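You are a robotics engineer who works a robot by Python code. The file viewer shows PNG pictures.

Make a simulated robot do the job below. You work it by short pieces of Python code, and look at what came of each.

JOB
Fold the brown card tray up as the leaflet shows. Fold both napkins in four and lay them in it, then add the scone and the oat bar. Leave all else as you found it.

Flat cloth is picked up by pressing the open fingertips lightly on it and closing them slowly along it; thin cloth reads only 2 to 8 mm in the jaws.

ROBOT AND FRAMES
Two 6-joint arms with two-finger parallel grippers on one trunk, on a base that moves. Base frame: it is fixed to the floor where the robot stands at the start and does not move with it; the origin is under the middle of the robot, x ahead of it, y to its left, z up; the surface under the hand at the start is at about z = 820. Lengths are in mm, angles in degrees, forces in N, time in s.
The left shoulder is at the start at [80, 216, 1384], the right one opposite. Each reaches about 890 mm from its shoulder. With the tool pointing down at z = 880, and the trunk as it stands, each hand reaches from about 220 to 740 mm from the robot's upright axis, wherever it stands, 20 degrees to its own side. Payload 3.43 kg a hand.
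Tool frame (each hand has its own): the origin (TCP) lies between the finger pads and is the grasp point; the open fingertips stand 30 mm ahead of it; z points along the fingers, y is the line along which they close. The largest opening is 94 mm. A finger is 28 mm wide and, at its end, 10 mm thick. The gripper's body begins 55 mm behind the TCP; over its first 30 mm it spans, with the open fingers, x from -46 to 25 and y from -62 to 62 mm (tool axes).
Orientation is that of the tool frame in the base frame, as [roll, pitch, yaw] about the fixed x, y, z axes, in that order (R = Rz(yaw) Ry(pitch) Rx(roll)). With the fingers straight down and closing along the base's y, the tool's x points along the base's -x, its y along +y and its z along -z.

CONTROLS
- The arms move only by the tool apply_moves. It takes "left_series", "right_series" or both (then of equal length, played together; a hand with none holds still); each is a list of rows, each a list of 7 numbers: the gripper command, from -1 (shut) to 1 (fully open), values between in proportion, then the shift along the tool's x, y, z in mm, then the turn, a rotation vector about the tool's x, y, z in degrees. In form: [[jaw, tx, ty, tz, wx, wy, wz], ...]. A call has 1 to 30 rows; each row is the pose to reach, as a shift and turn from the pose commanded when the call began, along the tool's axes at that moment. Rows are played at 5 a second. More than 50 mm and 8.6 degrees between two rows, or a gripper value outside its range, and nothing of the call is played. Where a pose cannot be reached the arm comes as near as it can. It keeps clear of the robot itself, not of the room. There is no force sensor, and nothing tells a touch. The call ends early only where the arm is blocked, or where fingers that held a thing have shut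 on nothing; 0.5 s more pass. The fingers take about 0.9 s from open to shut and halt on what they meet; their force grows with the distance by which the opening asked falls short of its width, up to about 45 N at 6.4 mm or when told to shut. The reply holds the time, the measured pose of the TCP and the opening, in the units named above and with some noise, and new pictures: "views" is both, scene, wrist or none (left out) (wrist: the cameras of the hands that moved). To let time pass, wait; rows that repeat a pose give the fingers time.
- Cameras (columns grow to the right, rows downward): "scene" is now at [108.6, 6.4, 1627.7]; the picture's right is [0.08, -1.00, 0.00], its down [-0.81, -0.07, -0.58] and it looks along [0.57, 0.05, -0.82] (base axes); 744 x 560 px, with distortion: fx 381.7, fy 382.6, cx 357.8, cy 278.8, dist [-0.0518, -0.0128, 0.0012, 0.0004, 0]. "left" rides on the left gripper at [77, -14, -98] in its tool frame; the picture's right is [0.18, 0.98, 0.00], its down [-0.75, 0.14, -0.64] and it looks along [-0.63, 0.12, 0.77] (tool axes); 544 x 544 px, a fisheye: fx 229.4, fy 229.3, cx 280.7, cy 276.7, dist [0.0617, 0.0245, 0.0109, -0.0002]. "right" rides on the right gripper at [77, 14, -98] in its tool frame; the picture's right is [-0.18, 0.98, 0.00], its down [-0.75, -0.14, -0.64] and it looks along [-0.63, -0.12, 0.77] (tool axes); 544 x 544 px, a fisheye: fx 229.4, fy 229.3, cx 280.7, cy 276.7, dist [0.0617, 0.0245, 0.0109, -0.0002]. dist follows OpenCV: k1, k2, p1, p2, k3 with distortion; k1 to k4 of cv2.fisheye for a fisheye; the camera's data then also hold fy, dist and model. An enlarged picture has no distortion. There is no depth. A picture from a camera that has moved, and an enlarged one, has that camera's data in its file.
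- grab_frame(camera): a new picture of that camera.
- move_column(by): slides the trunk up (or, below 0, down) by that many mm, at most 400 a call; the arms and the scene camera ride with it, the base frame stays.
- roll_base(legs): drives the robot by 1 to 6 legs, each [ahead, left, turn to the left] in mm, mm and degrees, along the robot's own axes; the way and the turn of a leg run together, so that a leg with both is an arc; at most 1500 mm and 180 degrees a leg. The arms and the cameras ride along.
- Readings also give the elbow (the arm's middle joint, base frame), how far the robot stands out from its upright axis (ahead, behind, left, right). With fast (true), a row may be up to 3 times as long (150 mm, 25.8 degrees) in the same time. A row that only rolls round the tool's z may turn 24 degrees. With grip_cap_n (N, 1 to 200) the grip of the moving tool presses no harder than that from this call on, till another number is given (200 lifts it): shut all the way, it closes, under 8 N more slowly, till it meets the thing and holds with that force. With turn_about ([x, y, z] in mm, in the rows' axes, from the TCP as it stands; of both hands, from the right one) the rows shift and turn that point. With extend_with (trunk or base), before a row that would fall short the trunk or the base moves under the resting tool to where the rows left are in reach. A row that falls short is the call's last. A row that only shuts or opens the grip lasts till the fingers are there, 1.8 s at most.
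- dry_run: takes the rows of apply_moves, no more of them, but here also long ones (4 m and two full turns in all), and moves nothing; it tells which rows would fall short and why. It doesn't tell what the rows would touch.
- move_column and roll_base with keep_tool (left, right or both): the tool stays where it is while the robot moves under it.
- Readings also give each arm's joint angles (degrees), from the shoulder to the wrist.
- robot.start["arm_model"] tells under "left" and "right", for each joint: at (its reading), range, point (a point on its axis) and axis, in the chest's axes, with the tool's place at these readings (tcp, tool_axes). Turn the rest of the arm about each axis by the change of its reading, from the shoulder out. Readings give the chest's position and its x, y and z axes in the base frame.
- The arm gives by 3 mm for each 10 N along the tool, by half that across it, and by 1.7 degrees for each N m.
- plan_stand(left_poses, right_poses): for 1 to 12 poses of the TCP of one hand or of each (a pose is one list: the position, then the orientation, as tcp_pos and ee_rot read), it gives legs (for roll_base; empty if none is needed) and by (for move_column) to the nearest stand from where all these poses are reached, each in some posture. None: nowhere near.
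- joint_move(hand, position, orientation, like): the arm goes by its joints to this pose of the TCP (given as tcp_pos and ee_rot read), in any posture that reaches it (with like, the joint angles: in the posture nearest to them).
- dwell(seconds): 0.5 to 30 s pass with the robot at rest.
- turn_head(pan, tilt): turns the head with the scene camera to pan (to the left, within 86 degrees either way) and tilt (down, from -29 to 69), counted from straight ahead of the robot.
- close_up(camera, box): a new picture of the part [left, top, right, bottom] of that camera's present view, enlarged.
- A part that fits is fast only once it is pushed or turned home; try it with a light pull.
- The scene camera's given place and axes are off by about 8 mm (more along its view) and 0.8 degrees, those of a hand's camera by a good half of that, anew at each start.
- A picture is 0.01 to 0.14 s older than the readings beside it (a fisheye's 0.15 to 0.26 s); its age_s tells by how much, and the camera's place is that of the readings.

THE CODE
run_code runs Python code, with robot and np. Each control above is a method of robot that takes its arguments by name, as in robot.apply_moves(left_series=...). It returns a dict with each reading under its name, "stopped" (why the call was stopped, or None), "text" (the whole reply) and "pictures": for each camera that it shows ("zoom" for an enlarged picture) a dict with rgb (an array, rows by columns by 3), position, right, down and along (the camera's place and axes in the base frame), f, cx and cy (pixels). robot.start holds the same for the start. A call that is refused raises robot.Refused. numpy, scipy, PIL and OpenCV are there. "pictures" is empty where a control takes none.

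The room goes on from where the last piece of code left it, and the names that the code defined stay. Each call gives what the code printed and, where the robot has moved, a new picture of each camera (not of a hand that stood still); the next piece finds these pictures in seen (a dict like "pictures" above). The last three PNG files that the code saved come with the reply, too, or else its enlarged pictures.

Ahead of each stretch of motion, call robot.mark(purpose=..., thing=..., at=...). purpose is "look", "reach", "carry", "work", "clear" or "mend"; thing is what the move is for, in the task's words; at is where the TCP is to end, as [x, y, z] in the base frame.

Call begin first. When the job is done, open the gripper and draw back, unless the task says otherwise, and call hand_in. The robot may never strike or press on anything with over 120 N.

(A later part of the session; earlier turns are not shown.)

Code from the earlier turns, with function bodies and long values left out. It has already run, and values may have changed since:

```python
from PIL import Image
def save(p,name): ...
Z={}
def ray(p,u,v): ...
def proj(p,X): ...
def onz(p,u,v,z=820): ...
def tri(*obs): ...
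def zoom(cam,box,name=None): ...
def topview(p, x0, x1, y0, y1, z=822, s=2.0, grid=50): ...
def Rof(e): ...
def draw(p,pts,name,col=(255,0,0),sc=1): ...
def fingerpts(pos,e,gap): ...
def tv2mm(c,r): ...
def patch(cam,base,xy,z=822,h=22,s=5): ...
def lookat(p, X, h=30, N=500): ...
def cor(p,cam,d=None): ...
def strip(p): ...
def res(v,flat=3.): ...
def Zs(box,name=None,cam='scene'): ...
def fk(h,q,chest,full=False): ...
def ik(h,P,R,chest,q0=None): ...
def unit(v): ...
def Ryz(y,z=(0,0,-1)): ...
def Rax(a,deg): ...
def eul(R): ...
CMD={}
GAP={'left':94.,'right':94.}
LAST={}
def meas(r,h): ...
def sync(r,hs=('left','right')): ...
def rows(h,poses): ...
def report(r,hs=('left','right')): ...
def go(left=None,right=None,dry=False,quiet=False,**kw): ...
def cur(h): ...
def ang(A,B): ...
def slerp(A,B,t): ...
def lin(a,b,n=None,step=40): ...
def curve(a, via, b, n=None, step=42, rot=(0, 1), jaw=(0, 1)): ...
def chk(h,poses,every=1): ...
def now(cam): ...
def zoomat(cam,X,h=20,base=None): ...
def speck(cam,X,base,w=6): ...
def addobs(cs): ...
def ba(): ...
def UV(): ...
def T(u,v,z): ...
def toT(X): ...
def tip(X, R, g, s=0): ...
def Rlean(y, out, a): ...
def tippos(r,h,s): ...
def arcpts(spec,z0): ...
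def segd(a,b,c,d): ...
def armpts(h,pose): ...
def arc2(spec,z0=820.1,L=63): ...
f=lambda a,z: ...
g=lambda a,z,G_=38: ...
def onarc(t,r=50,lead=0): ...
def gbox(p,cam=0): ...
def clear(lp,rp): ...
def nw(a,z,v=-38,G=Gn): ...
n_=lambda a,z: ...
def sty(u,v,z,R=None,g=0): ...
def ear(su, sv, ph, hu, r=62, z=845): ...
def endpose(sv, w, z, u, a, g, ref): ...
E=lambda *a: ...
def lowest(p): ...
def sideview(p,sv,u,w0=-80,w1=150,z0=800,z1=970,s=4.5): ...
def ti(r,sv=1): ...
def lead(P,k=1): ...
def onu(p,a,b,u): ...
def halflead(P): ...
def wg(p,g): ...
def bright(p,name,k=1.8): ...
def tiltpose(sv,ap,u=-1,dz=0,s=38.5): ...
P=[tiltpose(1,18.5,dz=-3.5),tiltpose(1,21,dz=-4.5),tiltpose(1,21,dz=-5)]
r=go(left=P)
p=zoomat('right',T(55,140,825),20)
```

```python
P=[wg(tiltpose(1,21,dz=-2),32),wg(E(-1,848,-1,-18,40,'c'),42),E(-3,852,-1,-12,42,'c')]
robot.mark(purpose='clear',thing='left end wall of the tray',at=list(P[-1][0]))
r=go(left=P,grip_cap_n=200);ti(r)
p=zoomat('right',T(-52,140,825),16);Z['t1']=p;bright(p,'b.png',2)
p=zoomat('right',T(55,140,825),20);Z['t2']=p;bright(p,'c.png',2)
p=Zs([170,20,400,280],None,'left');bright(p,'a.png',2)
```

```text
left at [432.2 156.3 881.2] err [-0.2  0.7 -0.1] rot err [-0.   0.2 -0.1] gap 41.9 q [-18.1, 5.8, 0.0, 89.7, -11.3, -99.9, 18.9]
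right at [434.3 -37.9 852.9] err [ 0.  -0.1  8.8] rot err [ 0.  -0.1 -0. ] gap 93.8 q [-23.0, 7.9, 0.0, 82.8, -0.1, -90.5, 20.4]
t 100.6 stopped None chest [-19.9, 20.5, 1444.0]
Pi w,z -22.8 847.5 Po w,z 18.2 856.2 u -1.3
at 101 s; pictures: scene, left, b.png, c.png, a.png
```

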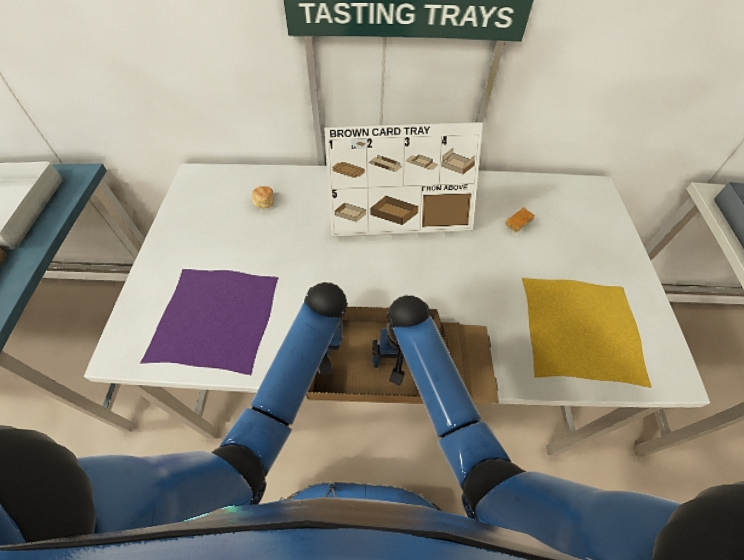

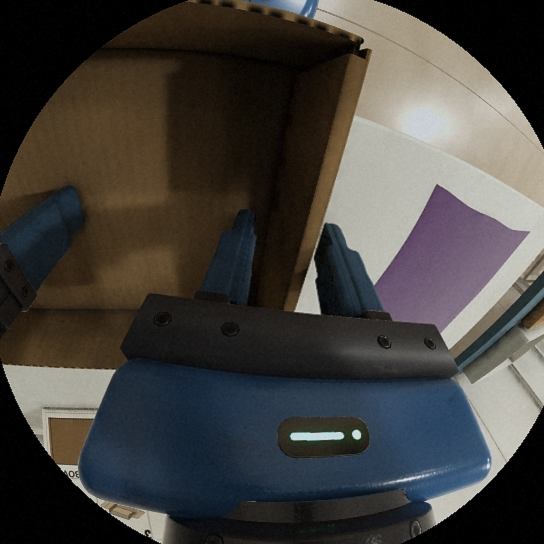

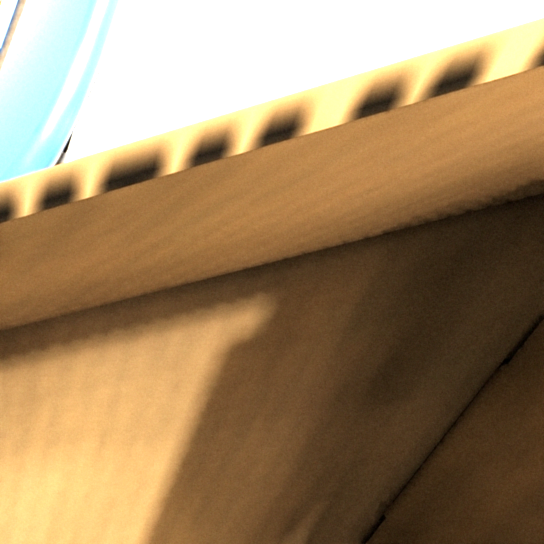

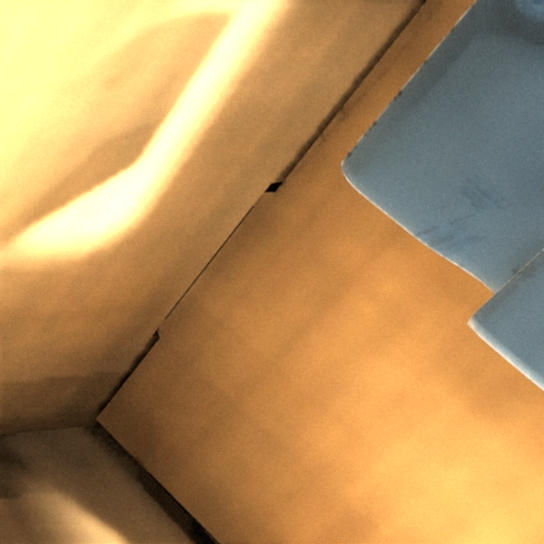

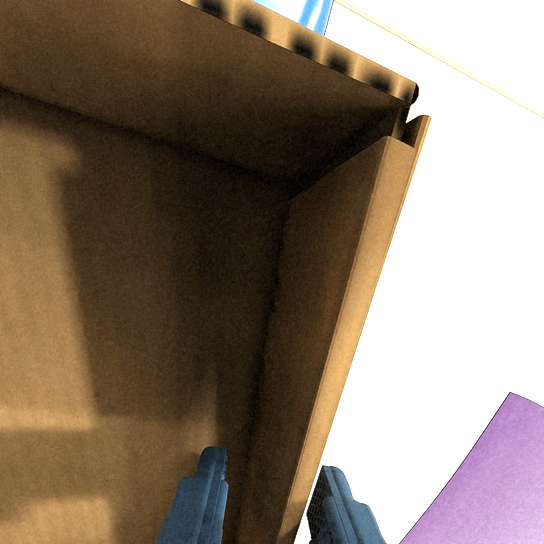

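```python
P=[E(-3,870,-1,-7,42,'c'),E(-5,890,-1,-2,42,'c'),E(4,897,-1,0,42,'o'),E(-9,895,-1,0,42,'o'),E(-9,888,-1,0,42,'o'),E(-9,881,-1,0,42,'o')]
robot.mark(purpose='work',thing='press the top of the left end wall down',at=list(P[-1][0]))
r=go(left=P);ti(r)
p=zoomat('right',T(-52,140,825),16);Z['t1']=p;bright(p,'b.png',2)
p=zoomat('right',T(55,140,825),20);Z['t2']=p;bright(p,'c.png',2)
```

```text
left at [433.5 134.6 916.2] err [ 0.2 -0.2  5.2] rot err [ 0.2 -0.2 -0.2] gap 41.9 q [-15.2, 5.0, 0.0, 97.6, -0.2, -102.7, 17.5]
right at [434.3 -37.9 852.9] err [ 0.  -0.1  8.8] rot err [ 0.  -0.2 -0. ] gap 93.8 q [-23.0, 7.9, 0.0, 82.6, -0.1, -90.3, 20.4]
t 102.1 stopped None chest [-21.1, 20.2, 1444.3]
Pi w,z -51.1 886.1 Po w,z -9.2 886.3 u -0.8
at 102 s; pictures: scene, left, b.png, c.png
```

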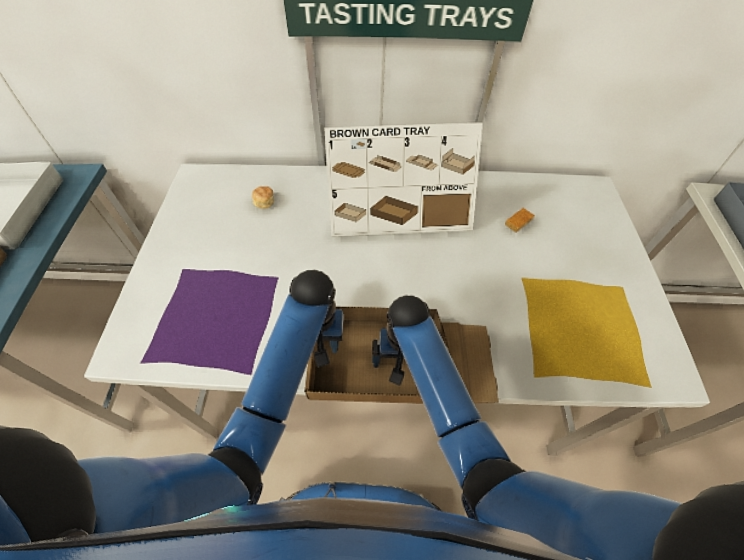

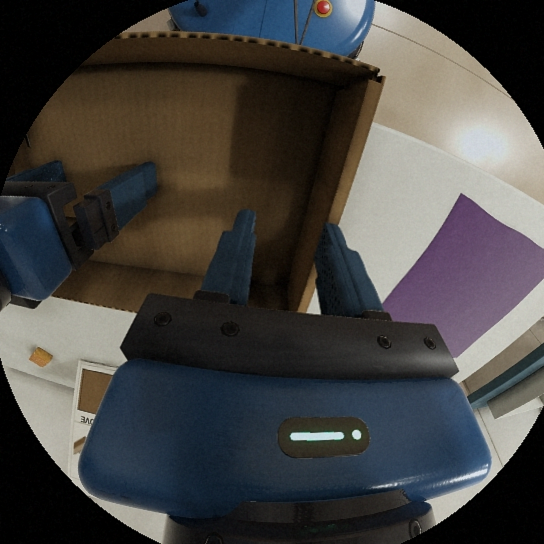

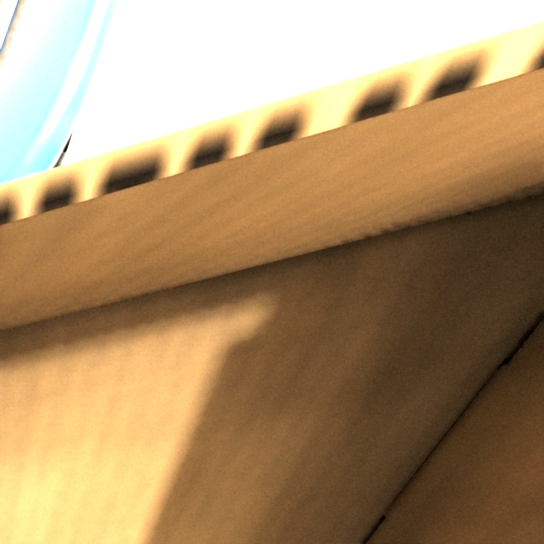

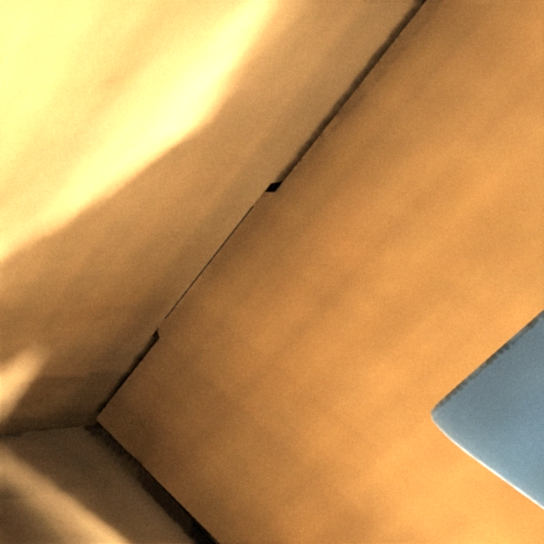

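```python
h=cur('right');l=cur('left')
dx=np.array([-14.,0,0])
Rp=[(h[0]+[0,0,2.5],h[1],94),(h[0]+[0,0,5.5],h[1],94),(h[0]+[0,0,5.5]+dx*.45,h[1],94),(h[0]+[0,0,5.5]+dx,h[1],94),(h[0]+[0,0,5.5]+dx,h[1],94)]
Lp=[(l[0]+[0,0,9],l[1],50),(l[0]+[0,0,20],l[1],62)]+lin((l[0]+[0,0,20],l[1],62),sty(-20,105,905,g=94),3)
robot.mark(purpose='carry',thing='tray, so its right flap overhangs the table edge',at=list(Rp[-1][0]))
r=go(Lp,Rp)
pa=Zs([230,270,510,470])
Image.fromarray(topview(pa,220,720,-320,420,z=822.5,s=1.9)).save('a.png')
Image.fromarray(topview(cor(now('right'),'right'),300,520,-280,180,z=822.5,s=3,grid=10)).save('b.png')
```

```text
left at [416.1 122.1 935. ] err [1.3 0.5 0. ] rot err [0.1 0.3 0.2] gap 93.9 q [-17.9, 3.2, 0.0, 103.5, 0.0, -107.0, 20.8]
right at [423.1 -36.2 853. ] err [2.8 1.6 3.4] rot err [ 0.  -0.3  0.1] gap 93.9 q [-23.9, 5.7, 0.0, 85.7, -0.2, -90.8, 21.2]
t 104.1 stopped None chest [-17.0, 21.4, 1443.9]
at 104 s; pictures: scene, right, left, a.png, b.png
```

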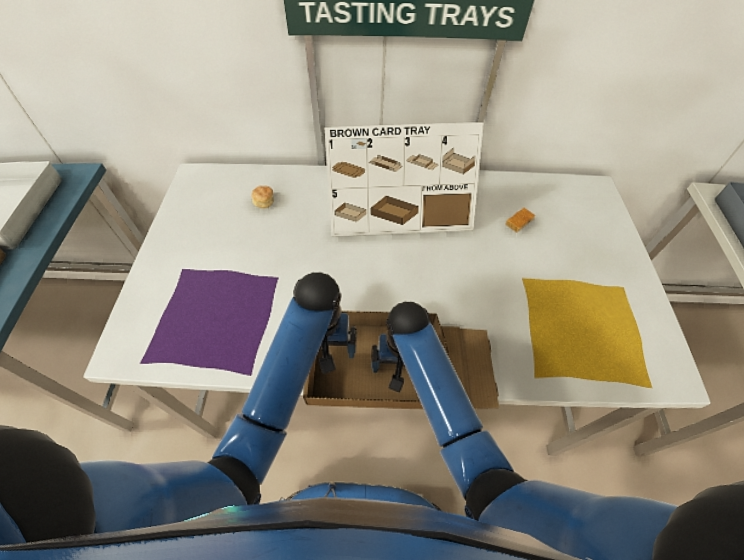

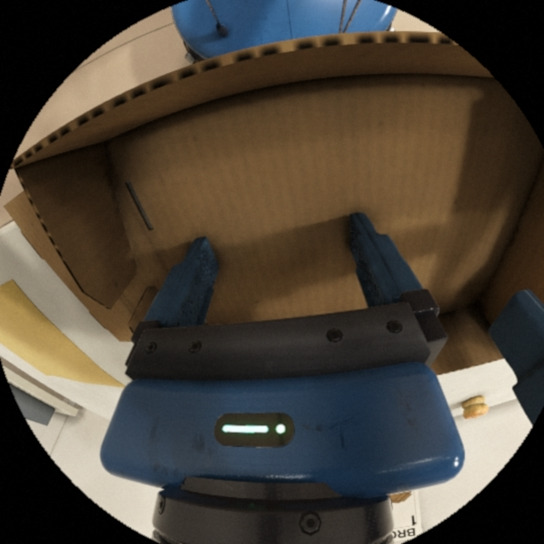

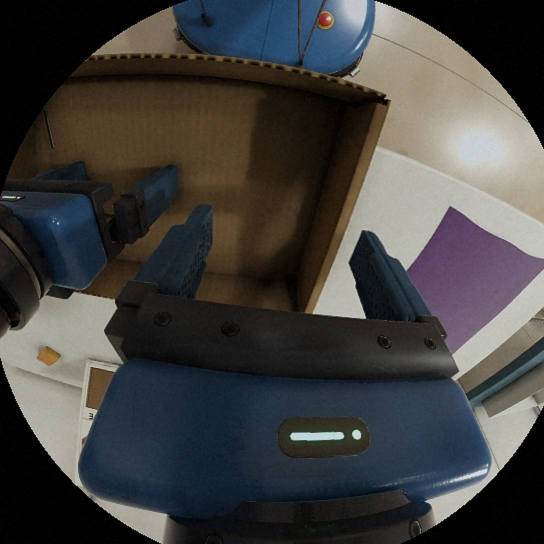

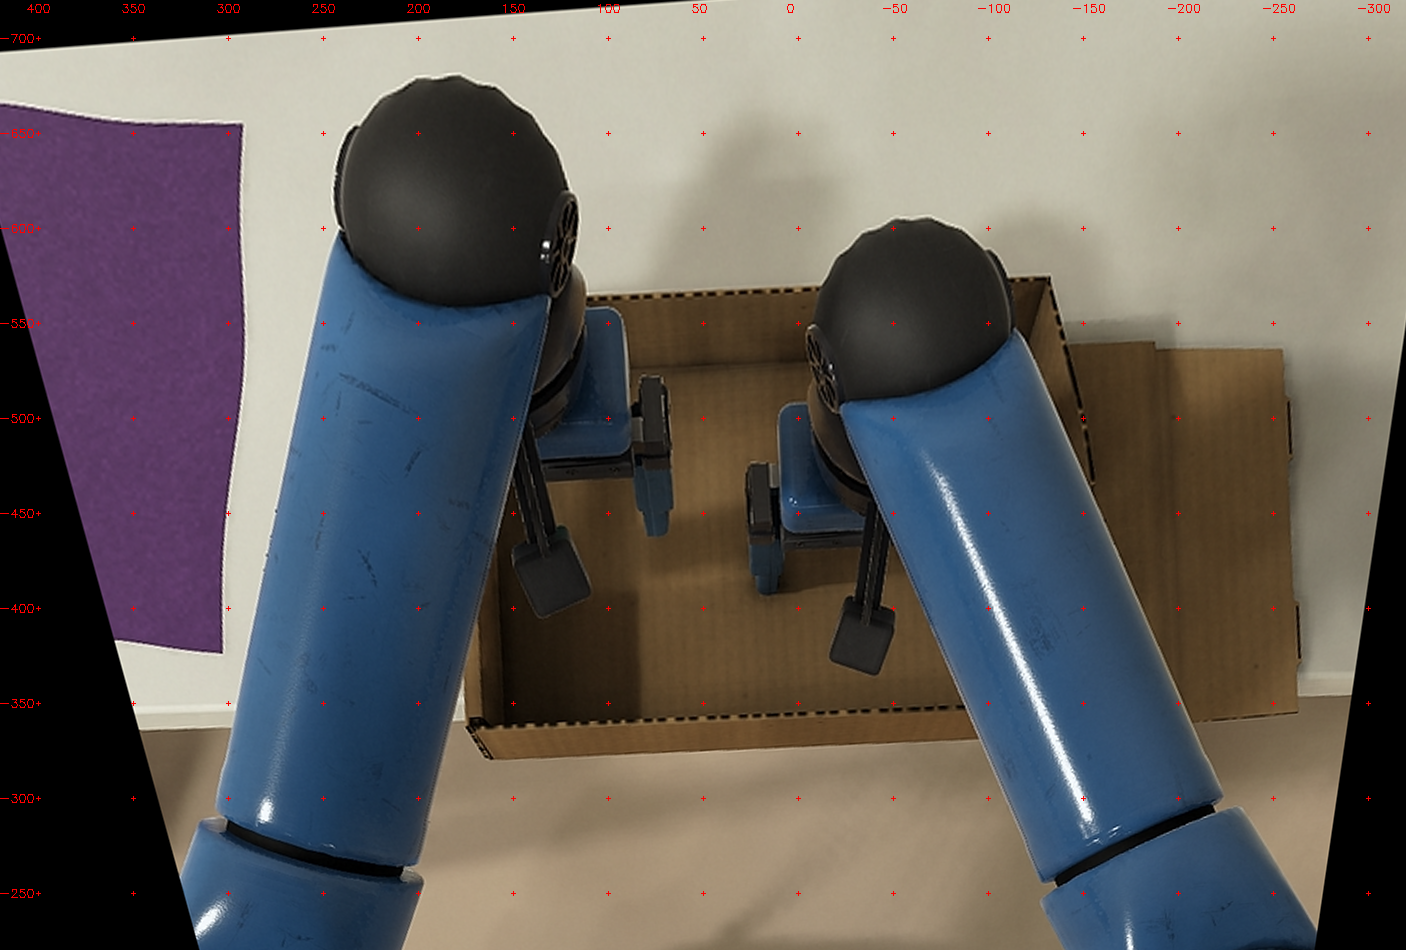

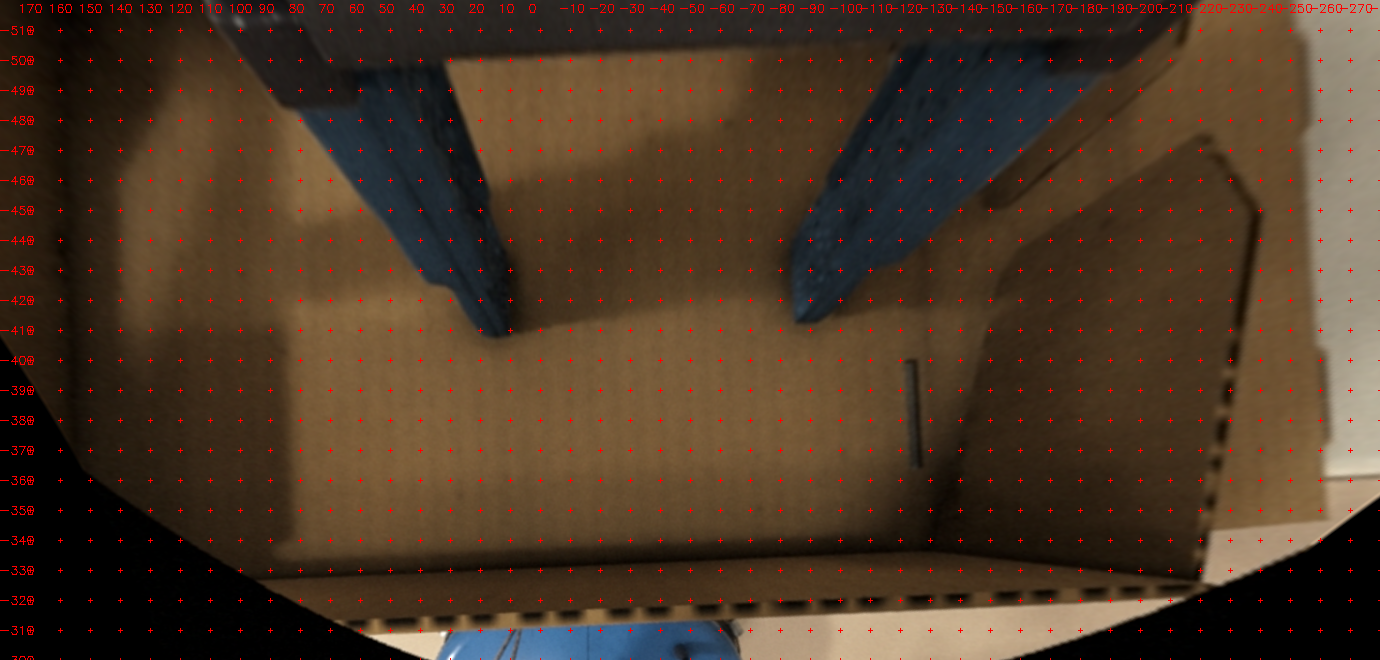

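```python
h=cur('right')
TR=dict(c=np.array([421.0,19.8]),yaw=2.55);U,V=UV();RL=Ryz(V)
E=lambda *a: endpose(-1,*a)
h1=(h[0]+[-7,0,0],h[1],94);h2=(h1[0]+[0,0,14],h[1],94)
s1=E(150,850,-91,35,0,'c')
Rp=[(h[0]+[-4,0,0],h[1],94),h1,h1,h2]+curve(h2,[sty(-25,-62,915)[0],sty(-55,-150,925)[0],E(135,885,-85,25,0,'c')[0]],s1,n=11,rot=(.35,.95),jaw=(0,.4))
Hup=sty(-10,55,833,g=94);Hdn=sty(-10,55,812,g=94)
l=cur('left')
Lp=[l]*6+curve(l,[sty(-10,55,895)[0]],Hup,n=6)+lin(Hup,Hdn,3)
print([clear(x,y)['grip'] for x,y in list(zip(Lp,Rp))[3:12]])
for p in Rp: print(toT(p[0]+p[1]@[0,-p[2]/2-12,30]),end='')
print()
for p in Lp[6:]: print(toT(p[0]+p[1]@[0,p[2]/2+12,30]),end='')
chk('right',Rp,2)
```

```text
[30, 31, 33, 36, 53, 81, 122, 167, 208]
[  -7.2 -116.3  819.6][ -10.1 -116.2  819.6][ -10.1 -116.2  819.6][ -10.1 -116.2  833.6][ -13.8 -106.7  853.5][-18.7 -97.9 880.5][ -27.8 -101.6  908.1][ -40.2 -122.8  919.9][ -51.6 -153.5  918.8][ -61.3 -189.2  911.9][ -69.6 -223.7  901.9][ -76.8 -255.3  890.5][ -83.2 -282.1  877.7][ -88.1 -299.3  860.7][ -91.  -307.2  843.1]
[ -3.7 149.1 902.5][ -6.8 131.8 898.3][ -9.3 117.5 884. ][-10.  114.  863.5][-10.  114.  845.4][-10. 114. 833.][-10. 114. 826.][-10. 114. 819.][-10. 114. 812.]right n 15 worst 0.0 min [ -24.3   -7.     0.    86.    -0.1 -112.2  -35. ] max [ 37.6   4.9   0.  114.9  28.  -90.7  21.7]
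at 104 s; pictures: none, as the robot has not moved
```

```python
robot.mark(purpose='reach',thing='right end flap of the tray',at=list(s1[0]))
r=go(Lp,Rp)
pa=Zs([230,270,510,470])
Image.fromarray(topview(pa,220,720,-320,420,z=822.5,s=1.9)).save('a.png')
Image.fromarray(topview(cor(now('right'),'right'),300,480,-330,-100,z=822,s=5,grid=10)).save('b.png')
```

```text
left at [409.3  73.9 852.8] err [ 0.7 -0.4 10.8] rot err [0.  0.  0.1] gap 93.7 q [-25.0, 4.5, 0.0, 86.9, 0.0, -91.5, 27.8]
right at [ 341.3 -298.5  872.3] err [-2.8  0.  -2.3] rot err [ 0.  -0.3 -0. ] gap 0.0 q [37.8, 1.1, 0.0, 87.8, 28.0, -110.7, -35.4]
t 107.6 stopped None chest [-19.7, 20.9, 1444.3]
at 108 s; pictures: scene, right, left, a.png, b.png
```

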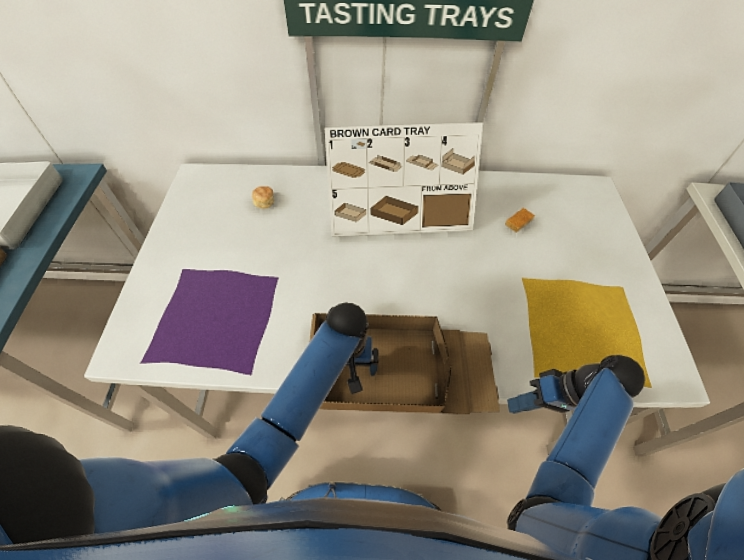

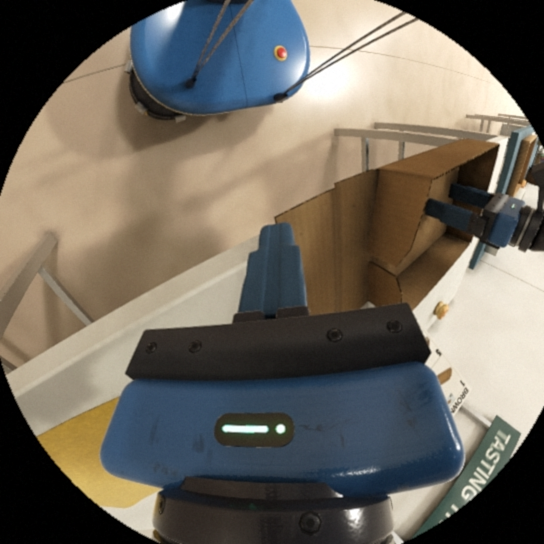

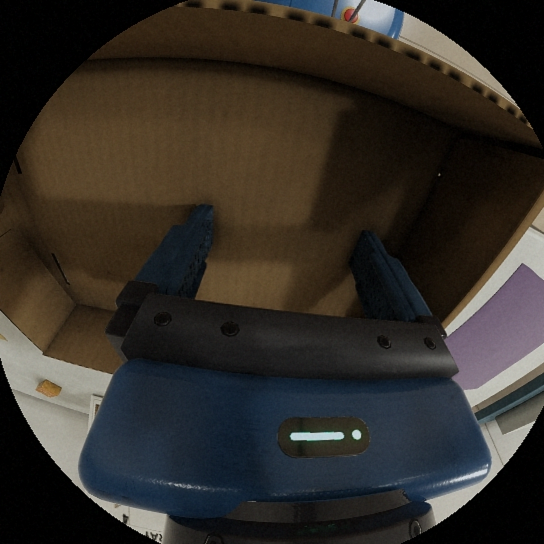

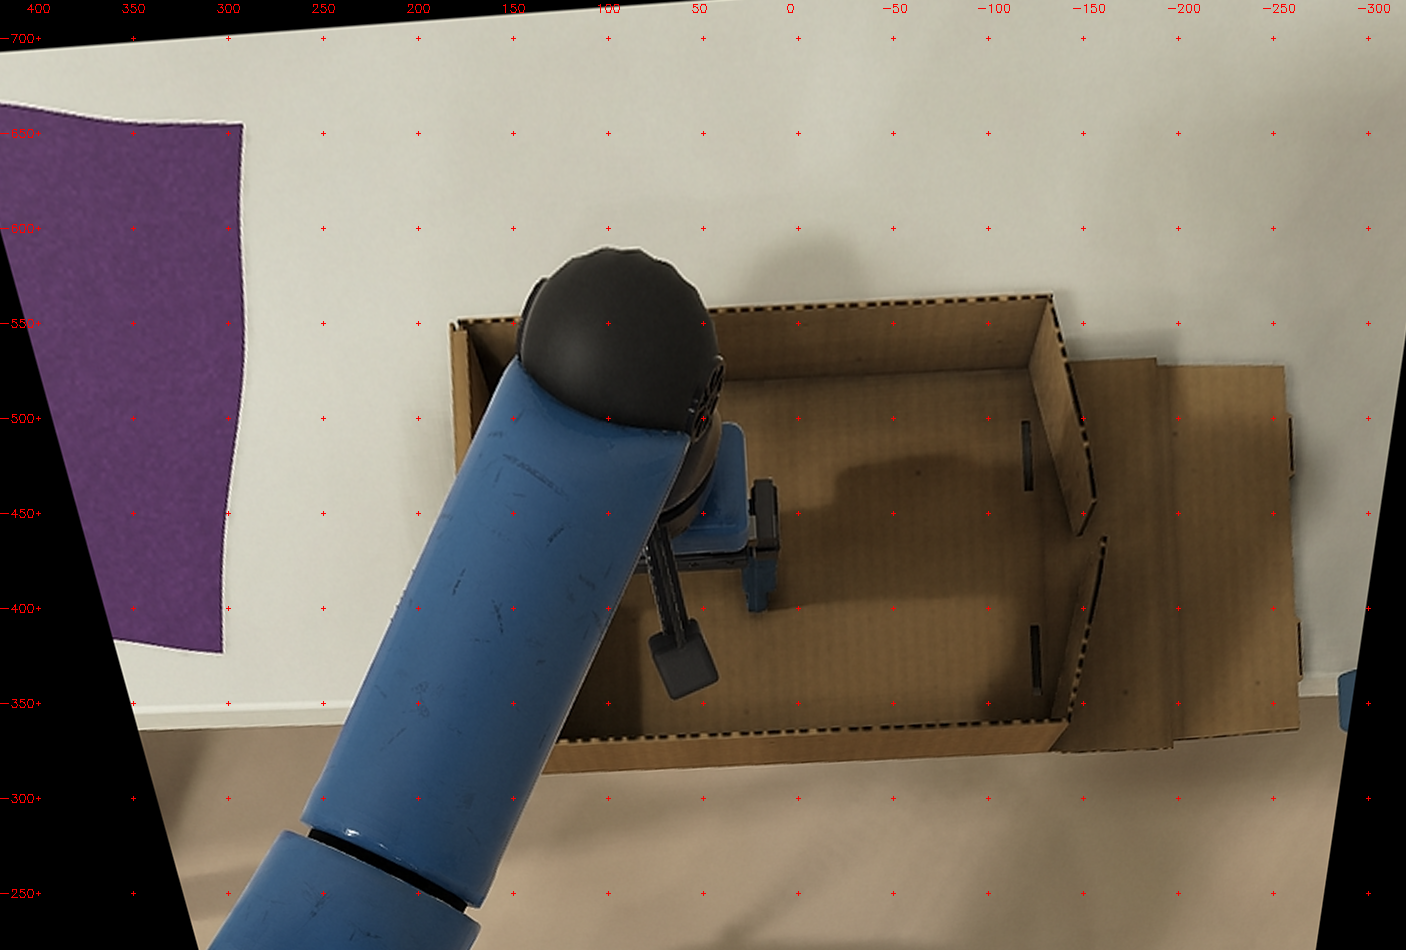

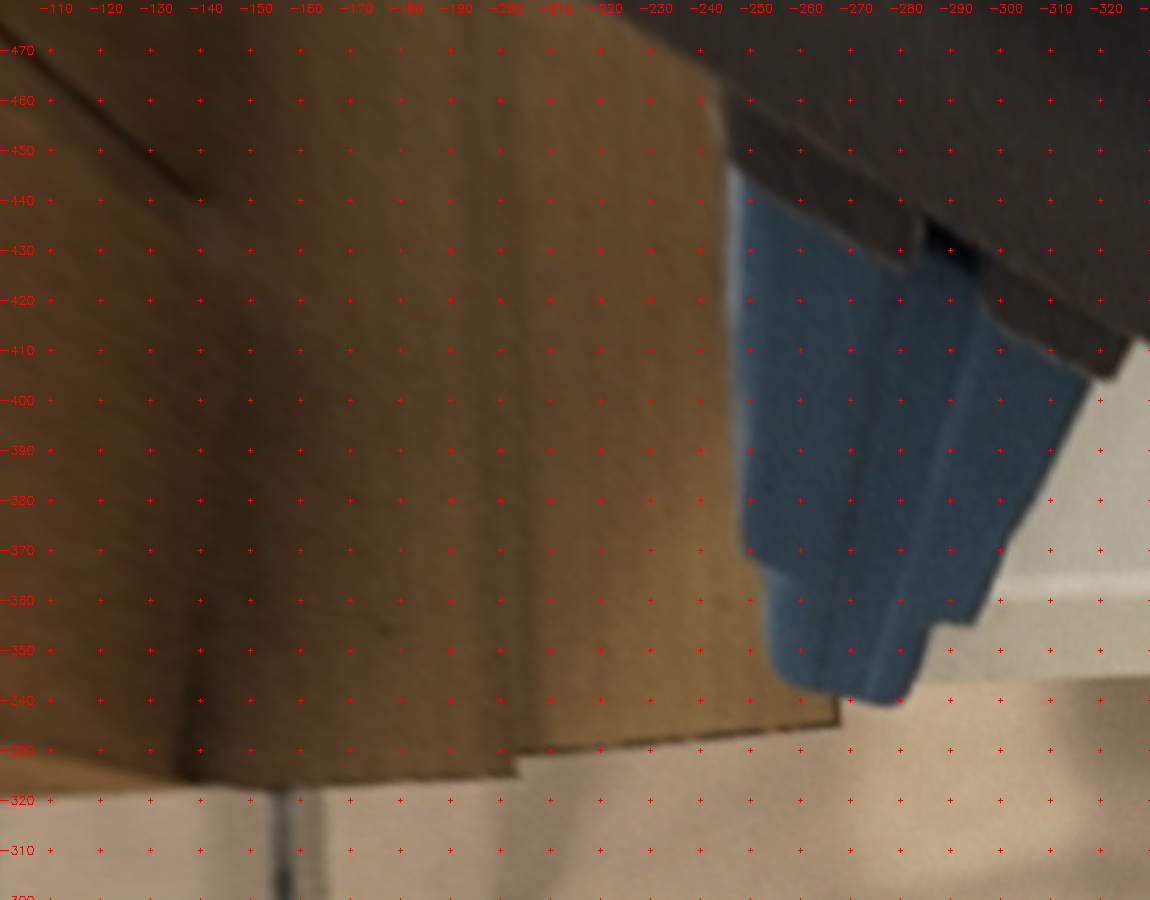

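```python
sync(LAST['r'],['right'])
TR=dict(c=np.array([419.2,19.0]),yaw=2.45);U,V=UV();RL=Ryz(V)
uu=-87.5
A=[E(151,828,uu,35,0,'c'),E(149,806,uu,35,0,'c')]
B=[E(133,806,uu,35,0,'c'),E(131.3,824,uu,35,0,'c'),E(126.3,844,uu+2,35,0,'c'),E(117,865,-85,36,0,'c'),E(105,884,-85,43,0,'c')]
C=[E(88,901,-78,51,0,'q'),E(74,908,-55,59,30,'q'),E(53,915,-27,66,60,'q'),E(35,919,-3,70,62,'q'),E(27,862,0,70,62,'o'),E(13,866,0,70,62,'o'),E(0.8,868,0,70,62,'o')]
chk('right',A+B+C,2);print([lowest(p) for p in A+B+C])
```

```text
right n 14 worst 3.6 min [  21.    -0.4    0.    53.8   27.3 -115.   -36.9] max [  37.5   16.1    0.    92.    63.5 -102.9  -23. ]
[858, 836, 836, 854, 874, 894, 900, 885, 865, 843, 843, 851, 855, 857]
at 108 s; pictures: none, as the robot has not moved
```

```python
def pitched(p,deg):
    X=p[0]+p[1]@[0,0,30];R=Rax(V,-deg)@p[1];return (X-R@[0,0,30],R,p[2])
A2=[pitched(p,d) for p,d in zip(A,(3,5))];B2=[pitched(p,d) for p,d in zip(B,(5,6,6,6,6))];C2=[pitched(p,d) for p,d in zip(C,(4,2,0,0,0,0,0))]
ch=np.array(LAST['r']['chest position']);q=LAST['r']['right_joint angles']
for p in A2+B2+C2:
    q,e=ik('right',p[0],p[1],ch,q);print(q,round(e,1),p[1][:,2])
allp=[cur('right')]+A2+B2+C2
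print([round(ang(a[1],b[1]),1) for a,b in zip(allp,allp[1:])])
```

```text
[  38.5    1.2    0.    84.1   28.7 -106.   -39. ] 0.0 [ 0.   0.6 -0.8]
[  39.     1.1    0.    80.2   29.1 -101.4  -42.3] 0.0 [ 0.   0.6 -0.8]
[  37.    -0.6    0.    82.1   29.8 -100.6  -40.5] 0.0 [ 0.   0.6 -0.8]
[  37.1   -1.9    0.    86.7   30.6 -103.   -39.3] 0.0 [ 0.1  0.6 -0.8]
[  36.3   -2.7    0.    91.2   31.4 -105.7  -36.6] 0.0 [ 0.1  0.6 -0.8]
[  35.4   -3.5    0.    95.5   33.  -108.7  -33.6] 0.0 [ 0.1  0.6 -0.8]
[  36.5   -2.3    0.    94.3   39.  -113.3  -32.3] 0.0 [ 0.   0.7 -0.7]
[  35.5   -0.1    0.    89.2   45.3 -115.   -29.3] 3.9 [ 0.   0.8 -0.6]
[  34.3    6.1    0.    76.2   50.4 -115.   -29.3] 0.9 [-0.   0.9 -0.5]
[  31.2   12.4    0.    61.9   55.2 -112.1  -30.1] 0.0 [-0.   0.9 -0.4]
[  27.8   16.2    0.    53.9   59.3 -109.2  -30.7] 0.0 [-0.   0.9 -0.3]
[  24.4   13.4    0.    59.4   61.7 -107.8  -26.5] 0.0 [-0.   0.9 -0.3]
[  22.7   11.9    0.    62.3   62.8 -106.9  -24.4] 0.0 [-0.   0.9 -0.3]
[  21.1   10.8    0.    64.2   63.6 -105.9  -22.9] 0.0 [-0.   0.9 -0.3]
[np.float64(2.7), np.float64(2.0), np.float64(0.0), np.float64(1.0), np.float64(0.0), np.float64(1.0), np.float64(7.0), np.float64(8.2), np.float64(8.2), np.float64(7.3), np.float64(4.0), np.float64(0.0), np.float64(0.0), np.float64(0.0)]
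at 108 s; pictures: none, as the robot has not moved
```

```python
C2=[pitched(p,d) for p,d in zip(C,(7,5,2,0,0,0,0))]
chk('right',A2+B2+C2)
r=go(right=A2,quiet=True)
robot.mark(purpose='work',thing='fold the right end wall up',at=list(C2[-1][0]))
r=go(right=B2)
pz=Zs([400,300,560,430],'a')
```

```text
right n 14 worst 0.0 min [  21.    -3.6    0.    53.8   28.6 -114.9  -42.4] max [  39.    16.1    0.    95.4   63.5 -100.6  -23. ]
left at [409.3  73.9 852.8] err [ 0.7 -0.4 10.8] rot err [0.  0.  0.1] gap 93.7 q [-25.0, 4.5, 0.0, 87.1, 0.0, -91.6, 27.8]
right at [ 344.1 -257.4  905.3] err [ 0.4 -0.1 -0.5] rot err [-0.   0.2  0.1] gap 0.0 q [36.4, -2.3, 0.0, 94.2, 38.8, -113.4, -32.3]
t 109.8 stopped None chest [-19.5, 20.6, 1443.9]
at 110 s; pictures: scene, right, a.png
```

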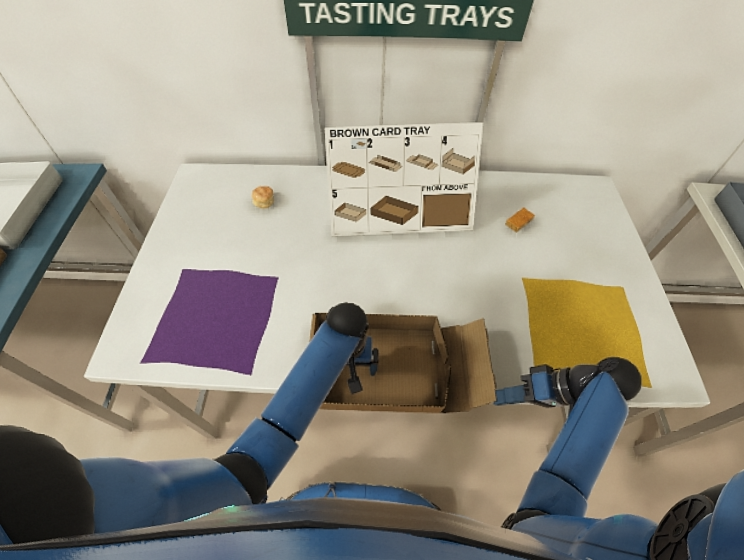

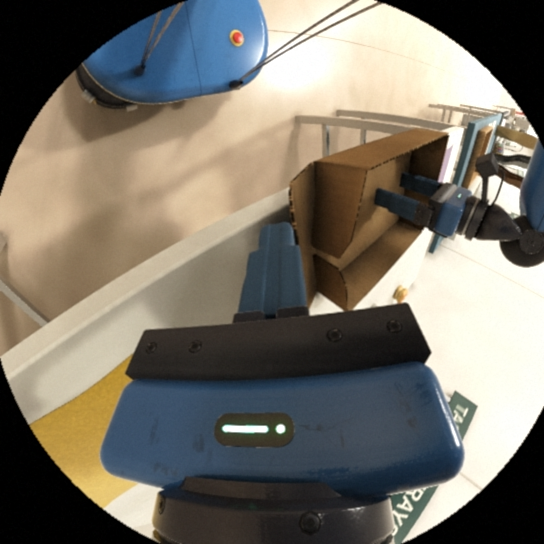

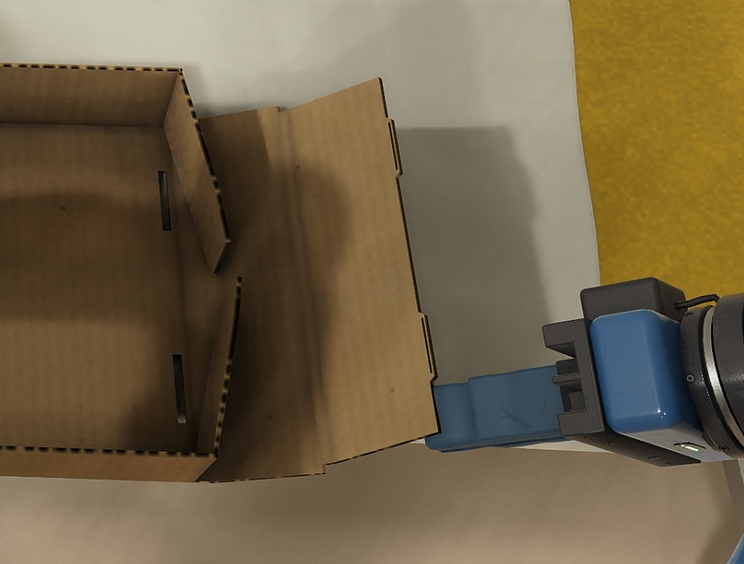

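```python
p=Zs([250,150,380,320],'b','right');pz=Z['a']
for n,uv,u in [('hinge2 near',(325,473),-103.5),('edge near',(440,432),-95),('hinge2 far',(277,107),103.5),('edge far',(380,78),95)]:
    q=onu(pz,*uv,u);print(n,round(-q[1]-147.4,1),round(q[2],1))
ti(LAST['r'],-1)
Image.fromarray(sideview(p,-1,-98)).save('c.png')
```

```text
hinge2 near 58.4 852.9
edge near 103.2 898.5
hinge2 far 59.4 846.7
edge far 102.6 900.2
Pi w,z 105.1 883.5 Po w,z 105.1 883.5 u -84.7
at 110 s; pictures: b.png, c.png
```

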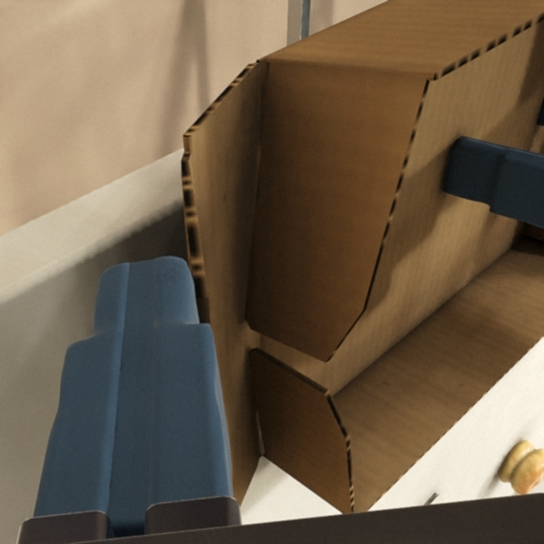

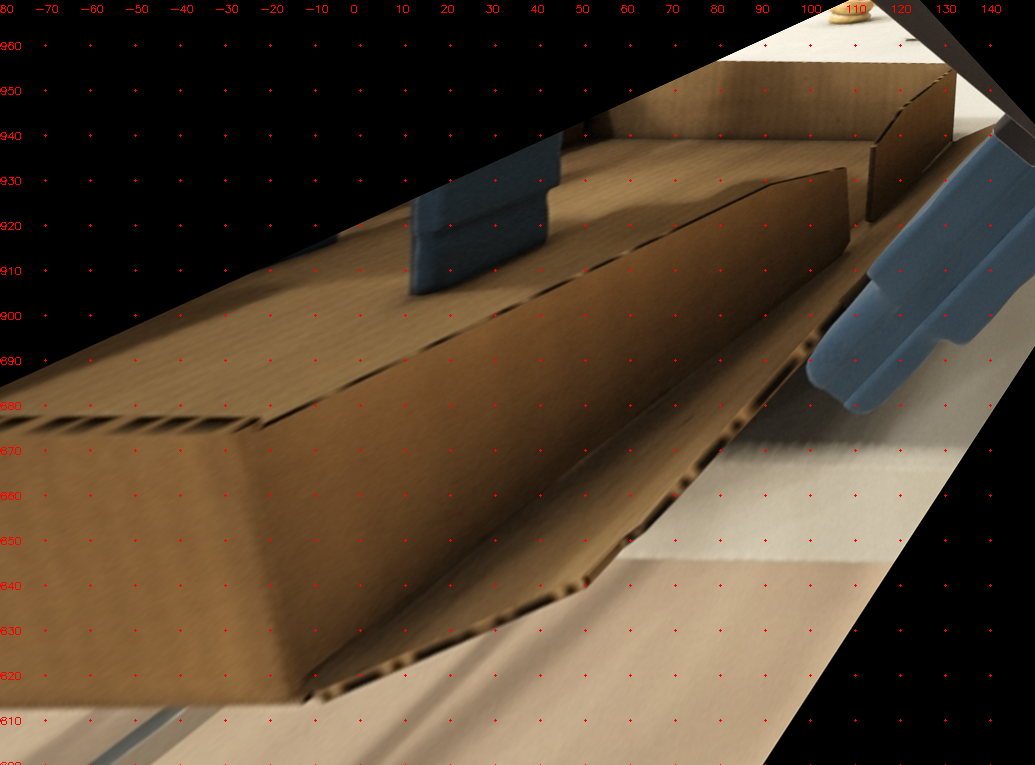

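```python
C=[E(88,899,-78,51,0,'q'),E(74,904,-55,59,30,'q'),E(54,909,-27,66,60,'q'),E(36,912,-3,70,62,'q'),E(36,856,0,70,62,'o'),E(23,861,0,70,62,'o'),E(11,865,0,70,62,'o'),E(0.8,868,0,70,62,'o')]
C2=[pitched(p,d) for p,d in zip(C,(7,5,2,0,0,0,0,0))]
print([lowest(p) for p in C2])
r=go(right=C2);ti(r,-1)
pz=Zs([400,300,560,430],'a')
p=Zs([0,100,160,380],None,'left');bright(p,'c.png',1.6)
```

```text
[884, 860, 836, 836, 845, 850, 854, 857]
time_s: 111.7
left_tcp_pos: [411.9, 79.3, 853.5]
left_ee_rot: [-179.5, 0.0, -177.1]
left_finger_gap: 93.9
left_joint angles: [-24.0, 3.9, 0.0, 88.2, 0.5, -91.8, 27.0]
left_elbow: [120.0, 212.0, 1085.0]
right_tcp_pos: [433.2, -173.3, 901.3]
right_ee_rot: [111.9, -0.2, -177.1]
right_finger_gap: 62.0
right_joint angles: [23.8, 13.1, 0.0, 61.4, 60.3, -107.7, -25.3]
right_elbow: [171.0, -243.0, 1099.0]
right joints allow a turn about the tool's z of: [190.0, -140.0]
trunk travel left (down, up): [-775.0, 65.0]
robot x, y, heading: [-15.6, 18.1, -0.1]
stands out: [510.0, 360.0, 330.0, 440.0]
chest position: [-15.2, 20.3, 1443.5]
chest axes: [[1.0, -0.0016, -0.001], [0.0016, 1.0, 0.0006], [0.001, -0.0006, 1.0]]
head pan, tilt: [4.7, 54.8]
stopped in row 8 (right hand): the arm was blocked; the commanded pose is now the measured one
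left at [411.9  79.3 853.5] err [ 3.3  5.  11.5] rot err [-0.5 -0.   0.3] gap 93.9 q [-24.0, 3.9, 0.0, 88.2, 0.5, -91.8, 27.0]
right at [ 433.2 -173.3  901.3] err [  6.9 -26.7  -6.1] rot err [-1.9  0.1  0.5] gap 62.0 q [23.8, 13.1, 0.0, 61.4, 60.3, -107.7, -25.3]
t 111.7 stopped stopped in row 8 (right hand): the arm was blocked; the commanded pose is now the measured one chest [-15.2, 20.3, 1443.5]
Traceback (most recent call last):
  File "code80", line 5, in <module>
    r=go(right=C2);ti(r,-1)
  File "code13", line 31, in go
    print(r['text']);report(r);raise RuntimeError('stopped')
                               ^^^^^^^^^^^^^^^^^^^^^^^^^^^^^
RuntimeError: stopped
at 112 s; pictures: scene, right, left
```

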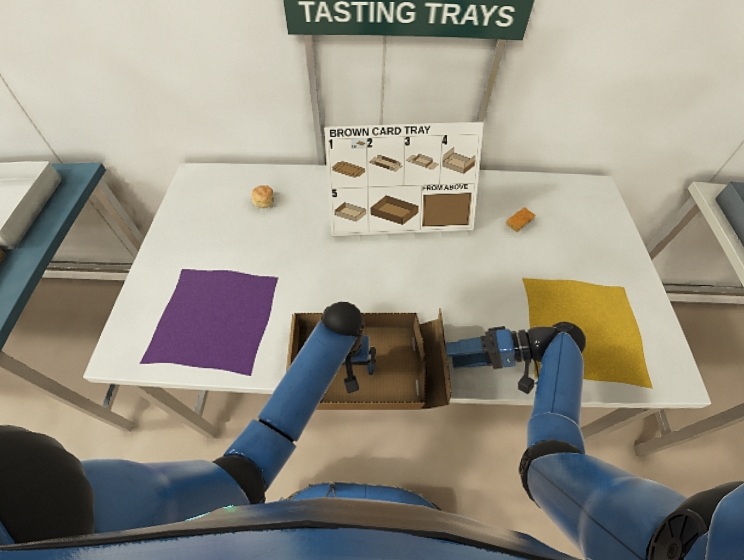

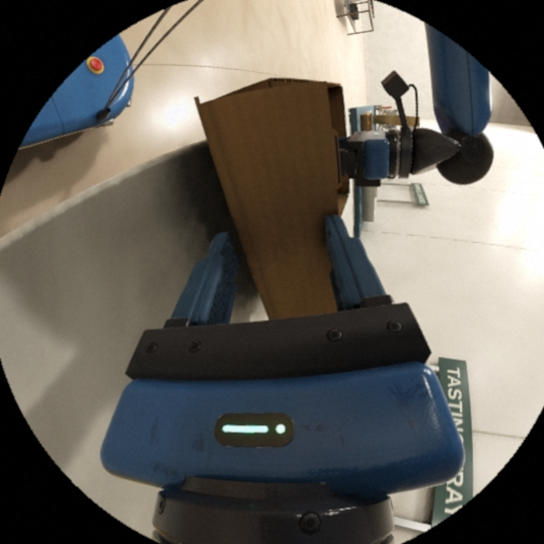

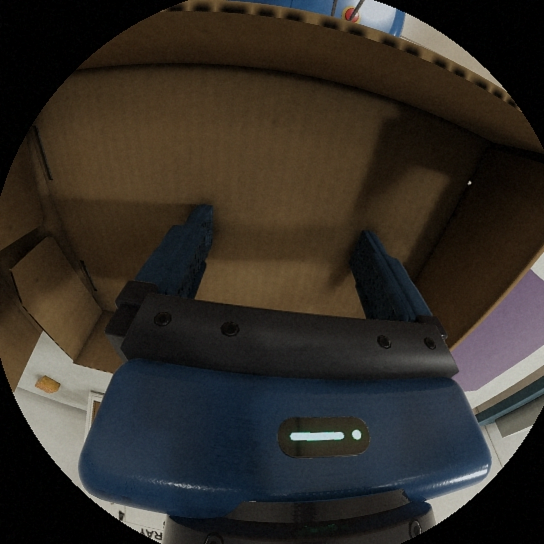

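```python
r=robot.dwell(seconds=0.5);sync(r);GAP['right']=62;report(r)
pa=Zs([230,270,510,470])
Image.fromarray(topview(pa,220,720,-320,420,z=822.5,s=1.9)).save('a.png')
p=Zs([390,295,490,420]);Z['b']=p;bright(p,'b.png',1.5)
p=Zs([0,120,130,380],None,'left');Z['c']=p;bright(p,'c.png',1.8)
```

```text
left at [411.9  78.7 853.7] err [0. 0. 0.] rot err [0. 0. 0.] gap 93.9 q [-24.0, 4.0, 0.0, 87.9, 0.6, -91.6, 26.9]
right at [ 431.2 -173.6  901.4] err [0. 0. 0.] rot err [0. 0. 0.] gap 62.0 q [24.0, 13.0, 0.0, 61.3, 60.3, -107.7, -25.5]
t 112.2 stopped None chest [-16.4, 21.0, 1443.8]
at 112 s; pictures: scene, a.png, b.png, c.png
```

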